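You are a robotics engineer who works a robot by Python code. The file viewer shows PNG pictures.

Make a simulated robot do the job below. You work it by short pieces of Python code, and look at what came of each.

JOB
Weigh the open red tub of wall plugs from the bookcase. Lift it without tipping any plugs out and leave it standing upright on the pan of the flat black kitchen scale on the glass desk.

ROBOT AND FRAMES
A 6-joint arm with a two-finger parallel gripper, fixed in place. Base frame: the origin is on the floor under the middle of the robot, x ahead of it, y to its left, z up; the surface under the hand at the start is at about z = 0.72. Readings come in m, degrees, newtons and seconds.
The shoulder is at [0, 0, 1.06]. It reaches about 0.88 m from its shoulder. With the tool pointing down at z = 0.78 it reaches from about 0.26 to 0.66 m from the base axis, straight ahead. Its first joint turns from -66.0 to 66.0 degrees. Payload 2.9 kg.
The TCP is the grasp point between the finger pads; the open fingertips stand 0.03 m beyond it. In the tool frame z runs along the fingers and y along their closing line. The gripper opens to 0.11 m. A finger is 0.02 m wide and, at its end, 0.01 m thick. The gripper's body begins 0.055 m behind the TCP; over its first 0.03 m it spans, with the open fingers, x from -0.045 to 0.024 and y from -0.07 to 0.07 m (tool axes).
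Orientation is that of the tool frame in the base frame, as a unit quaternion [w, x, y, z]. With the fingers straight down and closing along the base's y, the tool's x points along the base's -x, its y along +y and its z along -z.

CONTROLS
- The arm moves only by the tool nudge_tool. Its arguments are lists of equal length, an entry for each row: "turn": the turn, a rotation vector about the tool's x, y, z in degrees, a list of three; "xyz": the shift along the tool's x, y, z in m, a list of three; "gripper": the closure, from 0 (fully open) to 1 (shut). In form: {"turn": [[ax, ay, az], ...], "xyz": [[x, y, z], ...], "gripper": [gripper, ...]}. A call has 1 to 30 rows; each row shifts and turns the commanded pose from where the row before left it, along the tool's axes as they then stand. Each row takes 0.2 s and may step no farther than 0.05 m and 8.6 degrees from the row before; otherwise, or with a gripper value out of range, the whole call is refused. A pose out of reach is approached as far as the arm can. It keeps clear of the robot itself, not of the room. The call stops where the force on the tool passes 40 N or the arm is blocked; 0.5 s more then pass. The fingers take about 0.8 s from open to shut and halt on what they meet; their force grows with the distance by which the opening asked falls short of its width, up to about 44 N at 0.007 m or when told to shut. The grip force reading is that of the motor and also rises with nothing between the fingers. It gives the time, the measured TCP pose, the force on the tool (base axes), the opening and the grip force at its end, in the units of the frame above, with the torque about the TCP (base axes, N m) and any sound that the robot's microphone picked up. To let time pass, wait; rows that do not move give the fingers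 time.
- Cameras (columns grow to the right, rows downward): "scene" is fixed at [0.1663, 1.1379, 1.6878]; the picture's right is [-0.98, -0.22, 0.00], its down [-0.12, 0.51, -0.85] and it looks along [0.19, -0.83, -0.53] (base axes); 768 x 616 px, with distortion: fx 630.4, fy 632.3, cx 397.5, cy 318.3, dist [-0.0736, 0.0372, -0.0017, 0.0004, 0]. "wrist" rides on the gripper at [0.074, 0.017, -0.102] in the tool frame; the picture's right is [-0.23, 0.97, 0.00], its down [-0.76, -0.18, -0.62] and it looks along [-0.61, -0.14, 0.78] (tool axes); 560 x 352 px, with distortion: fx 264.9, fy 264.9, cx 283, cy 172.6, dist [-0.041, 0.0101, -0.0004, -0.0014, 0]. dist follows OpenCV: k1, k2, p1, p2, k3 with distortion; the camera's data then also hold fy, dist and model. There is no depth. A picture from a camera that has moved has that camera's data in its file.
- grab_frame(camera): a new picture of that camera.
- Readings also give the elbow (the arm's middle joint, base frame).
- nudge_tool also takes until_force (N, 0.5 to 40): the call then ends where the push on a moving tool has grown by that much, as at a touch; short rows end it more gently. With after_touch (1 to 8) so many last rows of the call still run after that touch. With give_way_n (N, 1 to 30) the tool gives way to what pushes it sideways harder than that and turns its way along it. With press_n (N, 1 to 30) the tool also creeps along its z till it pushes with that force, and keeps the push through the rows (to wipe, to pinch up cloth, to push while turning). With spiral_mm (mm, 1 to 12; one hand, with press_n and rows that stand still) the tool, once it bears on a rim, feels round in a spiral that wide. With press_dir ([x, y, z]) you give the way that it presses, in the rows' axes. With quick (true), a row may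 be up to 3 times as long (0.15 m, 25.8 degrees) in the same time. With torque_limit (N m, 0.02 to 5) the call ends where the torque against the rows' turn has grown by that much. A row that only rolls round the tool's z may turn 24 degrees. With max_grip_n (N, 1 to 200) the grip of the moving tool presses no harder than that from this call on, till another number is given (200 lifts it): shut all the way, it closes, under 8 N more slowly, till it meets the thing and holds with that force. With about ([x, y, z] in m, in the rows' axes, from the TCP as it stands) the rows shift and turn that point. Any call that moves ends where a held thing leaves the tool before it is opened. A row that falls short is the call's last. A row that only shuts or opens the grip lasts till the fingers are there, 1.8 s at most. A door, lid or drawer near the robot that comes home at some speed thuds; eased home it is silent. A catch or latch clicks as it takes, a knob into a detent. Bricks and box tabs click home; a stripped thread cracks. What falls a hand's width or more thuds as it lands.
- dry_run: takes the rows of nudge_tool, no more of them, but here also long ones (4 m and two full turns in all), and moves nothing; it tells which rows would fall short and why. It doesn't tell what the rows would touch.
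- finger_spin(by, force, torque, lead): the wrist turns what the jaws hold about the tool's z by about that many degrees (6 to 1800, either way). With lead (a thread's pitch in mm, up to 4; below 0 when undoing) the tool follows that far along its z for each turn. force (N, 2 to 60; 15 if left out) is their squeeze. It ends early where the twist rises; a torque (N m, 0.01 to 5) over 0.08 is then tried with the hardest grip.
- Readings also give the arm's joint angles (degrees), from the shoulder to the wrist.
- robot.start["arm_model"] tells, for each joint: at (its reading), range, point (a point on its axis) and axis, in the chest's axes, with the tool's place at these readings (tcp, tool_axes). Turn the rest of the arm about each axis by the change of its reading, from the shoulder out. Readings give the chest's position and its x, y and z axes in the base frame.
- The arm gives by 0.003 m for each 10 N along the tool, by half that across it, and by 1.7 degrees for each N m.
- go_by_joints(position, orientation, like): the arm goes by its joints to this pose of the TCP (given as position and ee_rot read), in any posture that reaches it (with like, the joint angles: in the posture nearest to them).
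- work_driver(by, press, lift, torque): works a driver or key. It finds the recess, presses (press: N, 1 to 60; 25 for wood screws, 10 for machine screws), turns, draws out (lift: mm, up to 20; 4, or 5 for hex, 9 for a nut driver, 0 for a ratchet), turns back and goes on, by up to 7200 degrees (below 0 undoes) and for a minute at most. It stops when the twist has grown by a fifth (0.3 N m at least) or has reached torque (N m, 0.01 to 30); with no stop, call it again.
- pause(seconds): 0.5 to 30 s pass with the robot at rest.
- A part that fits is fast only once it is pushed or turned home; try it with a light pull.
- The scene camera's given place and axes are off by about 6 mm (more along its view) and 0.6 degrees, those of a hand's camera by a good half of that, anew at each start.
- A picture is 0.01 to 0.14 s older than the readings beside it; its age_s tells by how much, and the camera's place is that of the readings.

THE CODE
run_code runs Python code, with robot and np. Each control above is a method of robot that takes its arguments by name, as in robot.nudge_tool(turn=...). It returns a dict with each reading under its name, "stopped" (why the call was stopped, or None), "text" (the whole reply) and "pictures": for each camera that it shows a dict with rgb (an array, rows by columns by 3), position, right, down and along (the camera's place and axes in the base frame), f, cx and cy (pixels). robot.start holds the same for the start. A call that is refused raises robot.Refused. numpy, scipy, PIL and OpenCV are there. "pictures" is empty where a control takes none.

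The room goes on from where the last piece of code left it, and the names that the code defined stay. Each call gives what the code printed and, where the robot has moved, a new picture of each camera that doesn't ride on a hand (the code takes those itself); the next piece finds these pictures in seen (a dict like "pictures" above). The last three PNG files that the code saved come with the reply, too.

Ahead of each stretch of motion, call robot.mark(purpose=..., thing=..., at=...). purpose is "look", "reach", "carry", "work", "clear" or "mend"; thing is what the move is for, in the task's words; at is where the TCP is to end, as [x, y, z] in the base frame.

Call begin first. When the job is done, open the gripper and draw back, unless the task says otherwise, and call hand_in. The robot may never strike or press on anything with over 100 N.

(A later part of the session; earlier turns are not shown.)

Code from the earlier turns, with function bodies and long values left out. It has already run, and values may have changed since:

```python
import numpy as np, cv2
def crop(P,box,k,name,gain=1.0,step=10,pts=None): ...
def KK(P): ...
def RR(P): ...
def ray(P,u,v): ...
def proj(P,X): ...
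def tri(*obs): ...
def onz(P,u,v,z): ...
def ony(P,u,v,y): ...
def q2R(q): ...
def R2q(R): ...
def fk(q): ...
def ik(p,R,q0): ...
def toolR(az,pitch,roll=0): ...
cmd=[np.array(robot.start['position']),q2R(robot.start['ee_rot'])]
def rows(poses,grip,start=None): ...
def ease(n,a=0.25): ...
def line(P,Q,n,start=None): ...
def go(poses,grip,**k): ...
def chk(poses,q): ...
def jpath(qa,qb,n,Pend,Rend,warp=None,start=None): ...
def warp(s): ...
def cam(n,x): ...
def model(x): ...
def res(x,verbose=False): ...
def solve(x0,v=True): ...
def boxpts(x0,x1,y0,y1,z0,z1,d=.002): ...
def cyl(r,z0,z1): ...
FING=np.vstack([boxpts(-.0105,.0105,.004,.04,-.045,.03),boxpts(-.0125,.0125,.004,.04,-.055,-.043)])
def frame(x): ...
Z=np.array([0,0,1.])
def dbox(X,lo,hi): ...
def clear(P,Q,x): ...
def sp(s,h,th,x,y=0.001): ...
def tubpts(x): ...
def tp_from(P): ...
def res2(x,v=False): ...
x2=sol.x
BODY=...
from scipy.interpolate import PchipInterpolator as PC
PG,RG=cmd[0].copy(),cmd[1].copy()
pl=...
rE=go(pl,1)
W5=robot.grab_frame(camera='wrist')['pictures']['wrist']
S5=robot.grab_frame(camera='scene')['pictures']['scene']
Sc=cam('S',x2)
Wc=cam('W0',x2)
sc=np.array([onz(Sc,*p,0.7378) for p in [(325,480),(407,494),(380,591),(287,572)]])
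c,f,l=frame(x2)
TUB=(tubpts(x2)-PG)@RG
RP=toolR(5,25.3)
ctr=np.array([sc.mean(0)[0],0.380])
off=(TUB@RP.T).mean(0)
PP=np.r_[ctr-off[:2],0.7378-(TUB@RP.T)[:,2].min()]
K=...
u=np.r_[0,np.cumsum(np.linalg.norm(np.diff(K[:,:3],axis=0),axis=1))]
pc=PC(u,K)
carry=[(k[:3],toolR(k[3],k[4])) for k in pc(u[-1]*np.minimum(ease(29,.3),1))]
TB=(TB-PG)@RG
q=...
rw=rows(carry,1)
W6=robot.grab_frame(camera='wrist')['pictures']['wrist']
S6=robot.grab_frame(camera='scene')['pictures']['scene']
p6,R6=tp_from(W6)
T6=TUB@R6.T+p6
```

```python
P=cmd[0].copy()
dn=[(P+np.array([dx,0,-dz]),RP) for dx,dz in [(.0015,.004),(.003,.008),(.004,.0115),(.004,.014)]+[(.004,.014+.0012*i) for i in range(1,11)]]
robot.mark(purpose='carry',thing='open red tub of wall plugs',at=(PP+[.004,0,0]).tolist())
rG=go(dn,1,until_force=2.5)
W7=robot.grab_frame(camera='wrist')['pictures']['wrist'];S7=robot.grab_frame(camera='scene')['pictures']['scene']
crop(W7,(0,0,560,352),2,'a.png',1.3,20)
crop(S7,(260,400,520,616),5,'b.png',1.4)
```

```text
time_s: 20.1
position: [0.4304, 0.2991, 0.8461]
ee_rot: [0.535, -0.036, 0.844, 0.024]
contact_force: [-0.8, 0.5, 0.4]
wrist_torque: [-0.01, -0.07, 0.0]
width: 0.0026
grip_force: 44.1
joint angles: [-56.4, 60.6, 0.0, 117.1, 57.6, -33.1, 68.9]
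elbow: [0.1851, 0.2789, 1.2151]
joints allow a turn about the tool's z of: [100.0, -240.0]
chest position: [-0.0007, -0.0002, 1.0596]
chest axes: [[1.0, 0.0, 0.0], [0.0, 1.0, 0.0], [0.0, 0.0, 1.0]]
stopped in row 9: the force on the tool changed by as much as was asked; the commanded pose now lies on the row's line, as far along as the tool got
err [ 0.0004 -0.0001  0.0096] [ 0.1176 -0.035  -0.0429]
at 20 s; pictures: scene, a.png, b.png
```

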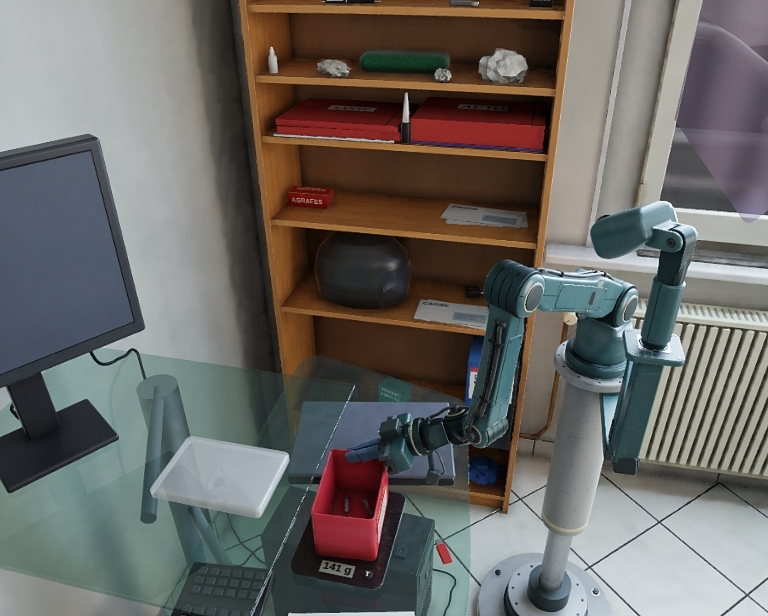

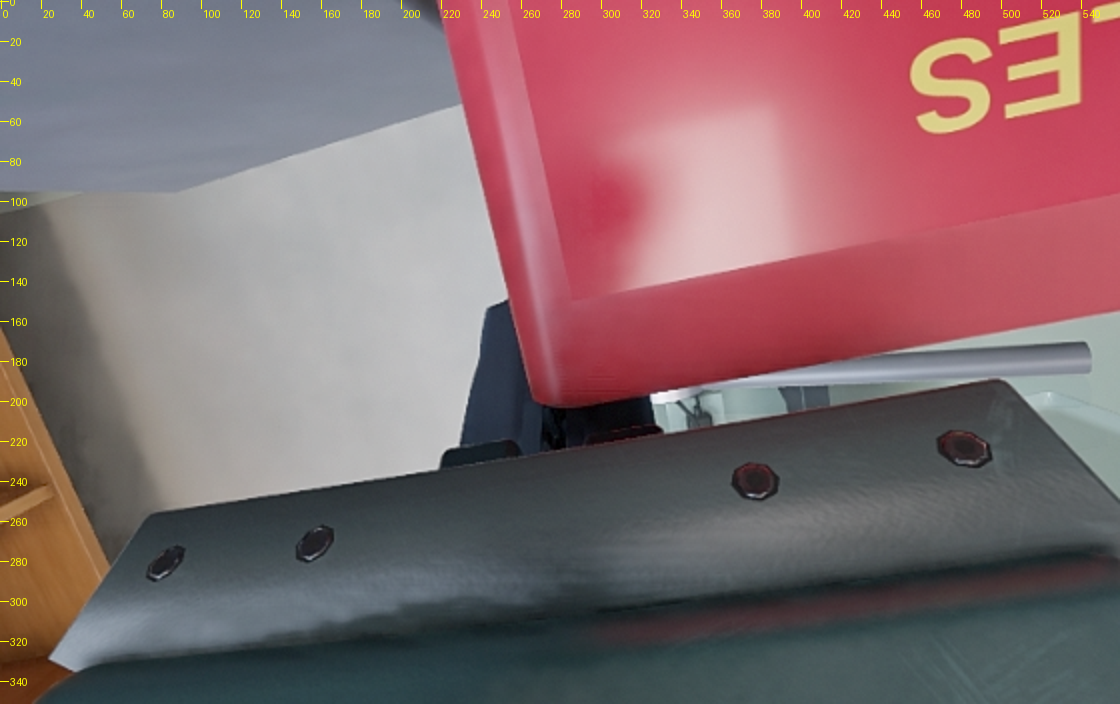

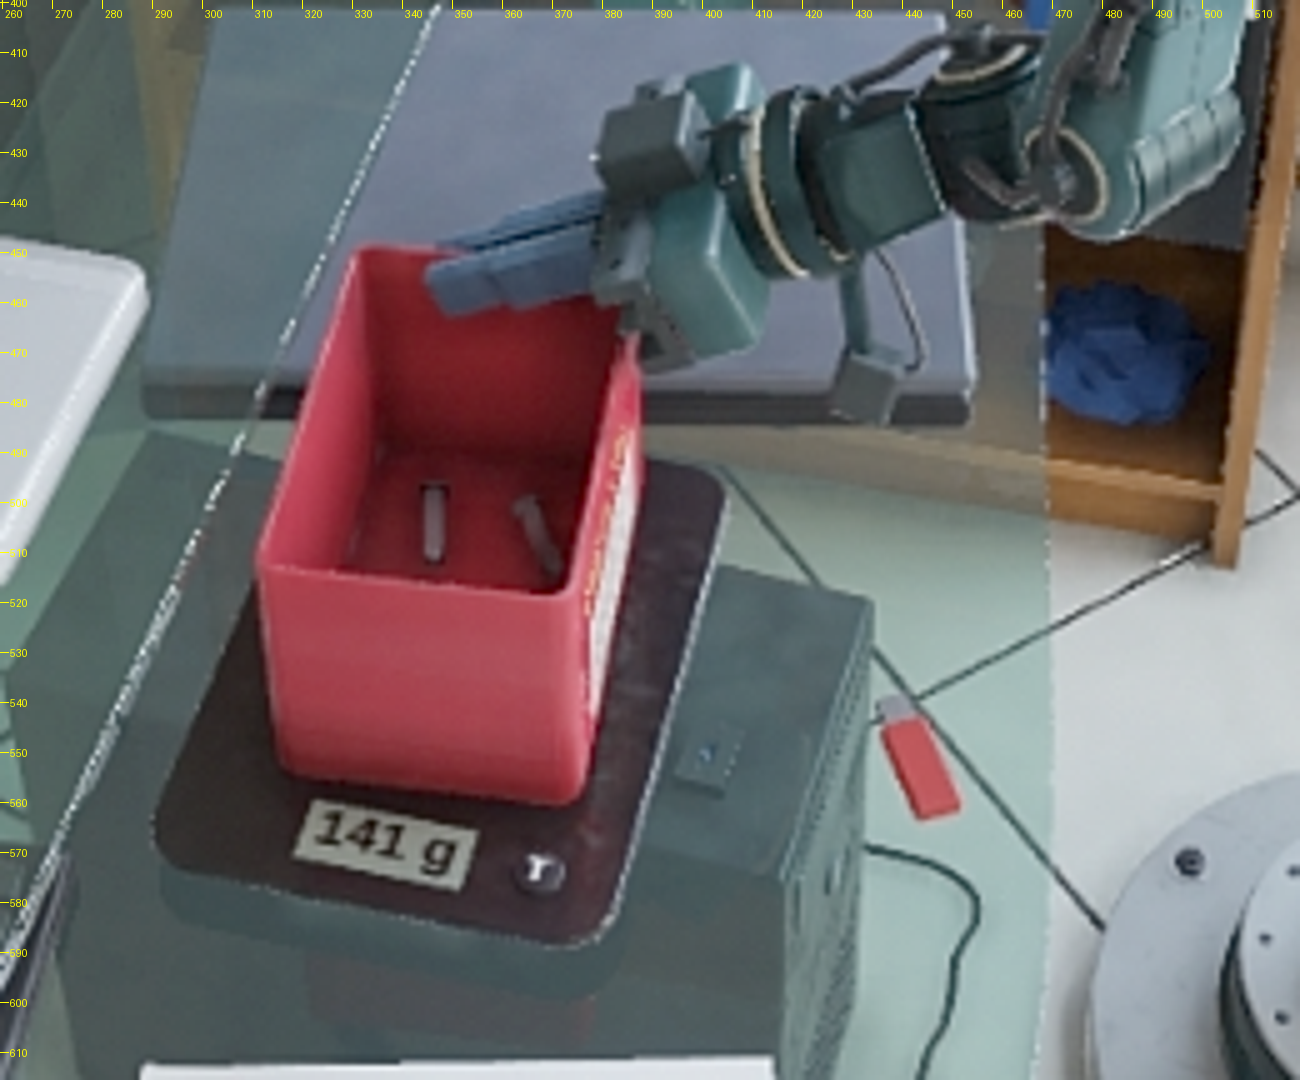

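```python
P,Q=cmd[0].copy(),cmd[1].copy()
D=[(0,0,0)]*3+[(-.002,0,.005),(-.007,0,.016),(-.014,-.001,.031),(-.022,-.003,.047),(-.03,-.012,.062),(-.036,-.032,.073),(-.04,-.058,.08),(-.042,-.082,.084),(-.043,-.098,.086),(-.043,-.104,.087)]
out=[(P+np.array(d),Q) for d in D];gg=[.85,.65,.6,.6,.55,.5,.4,.3,.2,.1,0,0,0]
t=robot.dry_run(**rows(out,gg))['text'];print(t)
q=rG['joint angles']
for a,b in out[3:]:
    q,e=ik(a,b,q);print(q.round(0),round(dbox(np.vstack([FING,BODY])@b.T+a,(.435,.28,.975),(1.2,1.5,1.02)),3))
if t.startswith('every'):
    robot.mark(purpose='clear',thing='open red tub of wall plugs',at=out[-1][0].tolist())
    rH=go(out,gg)
    W8=robot.grab_frame(camera='wrist')['pictures']['wrist'];S8=robot.grab_frame(camera='scene')['pictures']['scene']
    crop(W8,(0,0,560,352),2,'a.png',1.3,20)
    crop(S8,(260,400,520,616),5,'b.png',1.4)
```

```text
every row is in reach
[-57.  60.   0. 118.  58. -33.  69.] 0.07
[-57.  58.   0. 119.  58. -32.  69.] 0.063
[-58.  55.   0. 121.  58. -31.  69.] 0.058
[-59.  52.   0. 124.  58. -30.  69.] 0.058
[-59.  50.   0. 127.  58. -30.  69.] 0.064
[-59.  47.   0. 131.  59. -32.  71.] 0.058
[-57.  46.   0. 136.  60. -35.  73.] 0.054
[-55.  45.   0. 140.  62. -38.  76.] 0.055
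[-53.  45.   0. 142.  63. -41.  77.] 0.062
[-52.  45.   0. 143.  63. -42.  78.] 0.065
time_s: 23.4
position: [0.3887, 0.1961, 0.9324]
ee_rot: [0.534, -0.037, 0.844, 0.025]
contact_force: [0.3, 0.3, 0.2]
wrist_torque: [0.0, 0.02, 0.0]
width: 0.1096
grip_force: 0.1
joint angles: [-52.1, 44.7, 0.0, 143.2, 62.8, -42.1, 77.3]
elbow: [0.1719, 0.2207, 1.3019]
joints allow a turn about the tool's z of: [90.0, -250.0]
chest position: [-0.0007, -0.0002, 1.0596]
chest axes: [[1.0, 0.0, 0.0], [0.0, 1.0, 0.0], [0.0, 0.0, 1.0]]
err [ 0.0013  0.001  -0.0007] [0.0313 0.0981 0.1608]
at 23 s; pictures: scene, a.png, b.png
```

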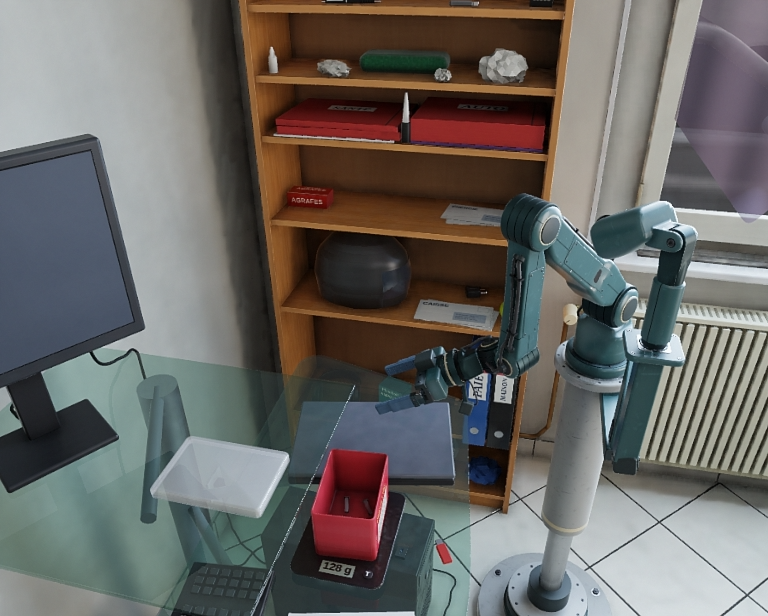

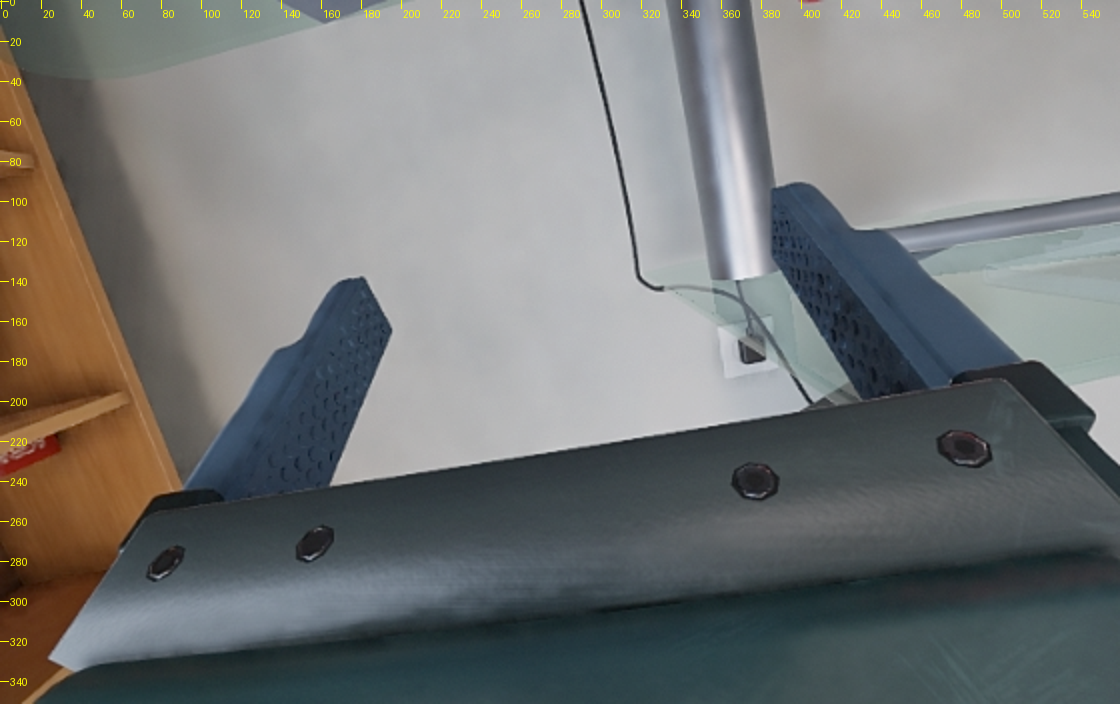

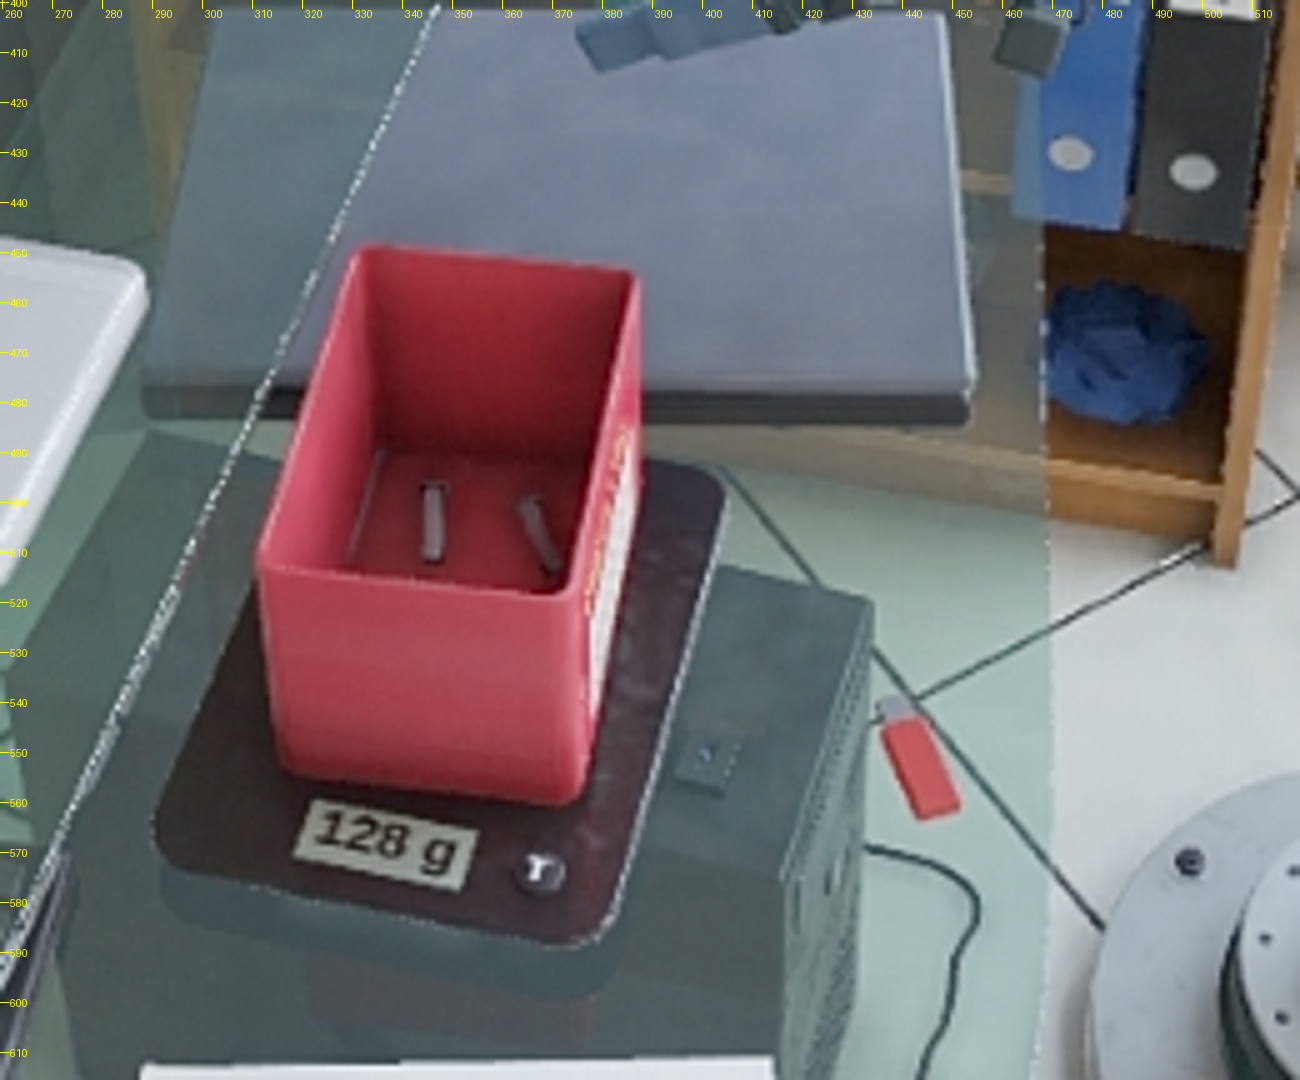

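Request:
hand_in()

```text
Handed in.
```

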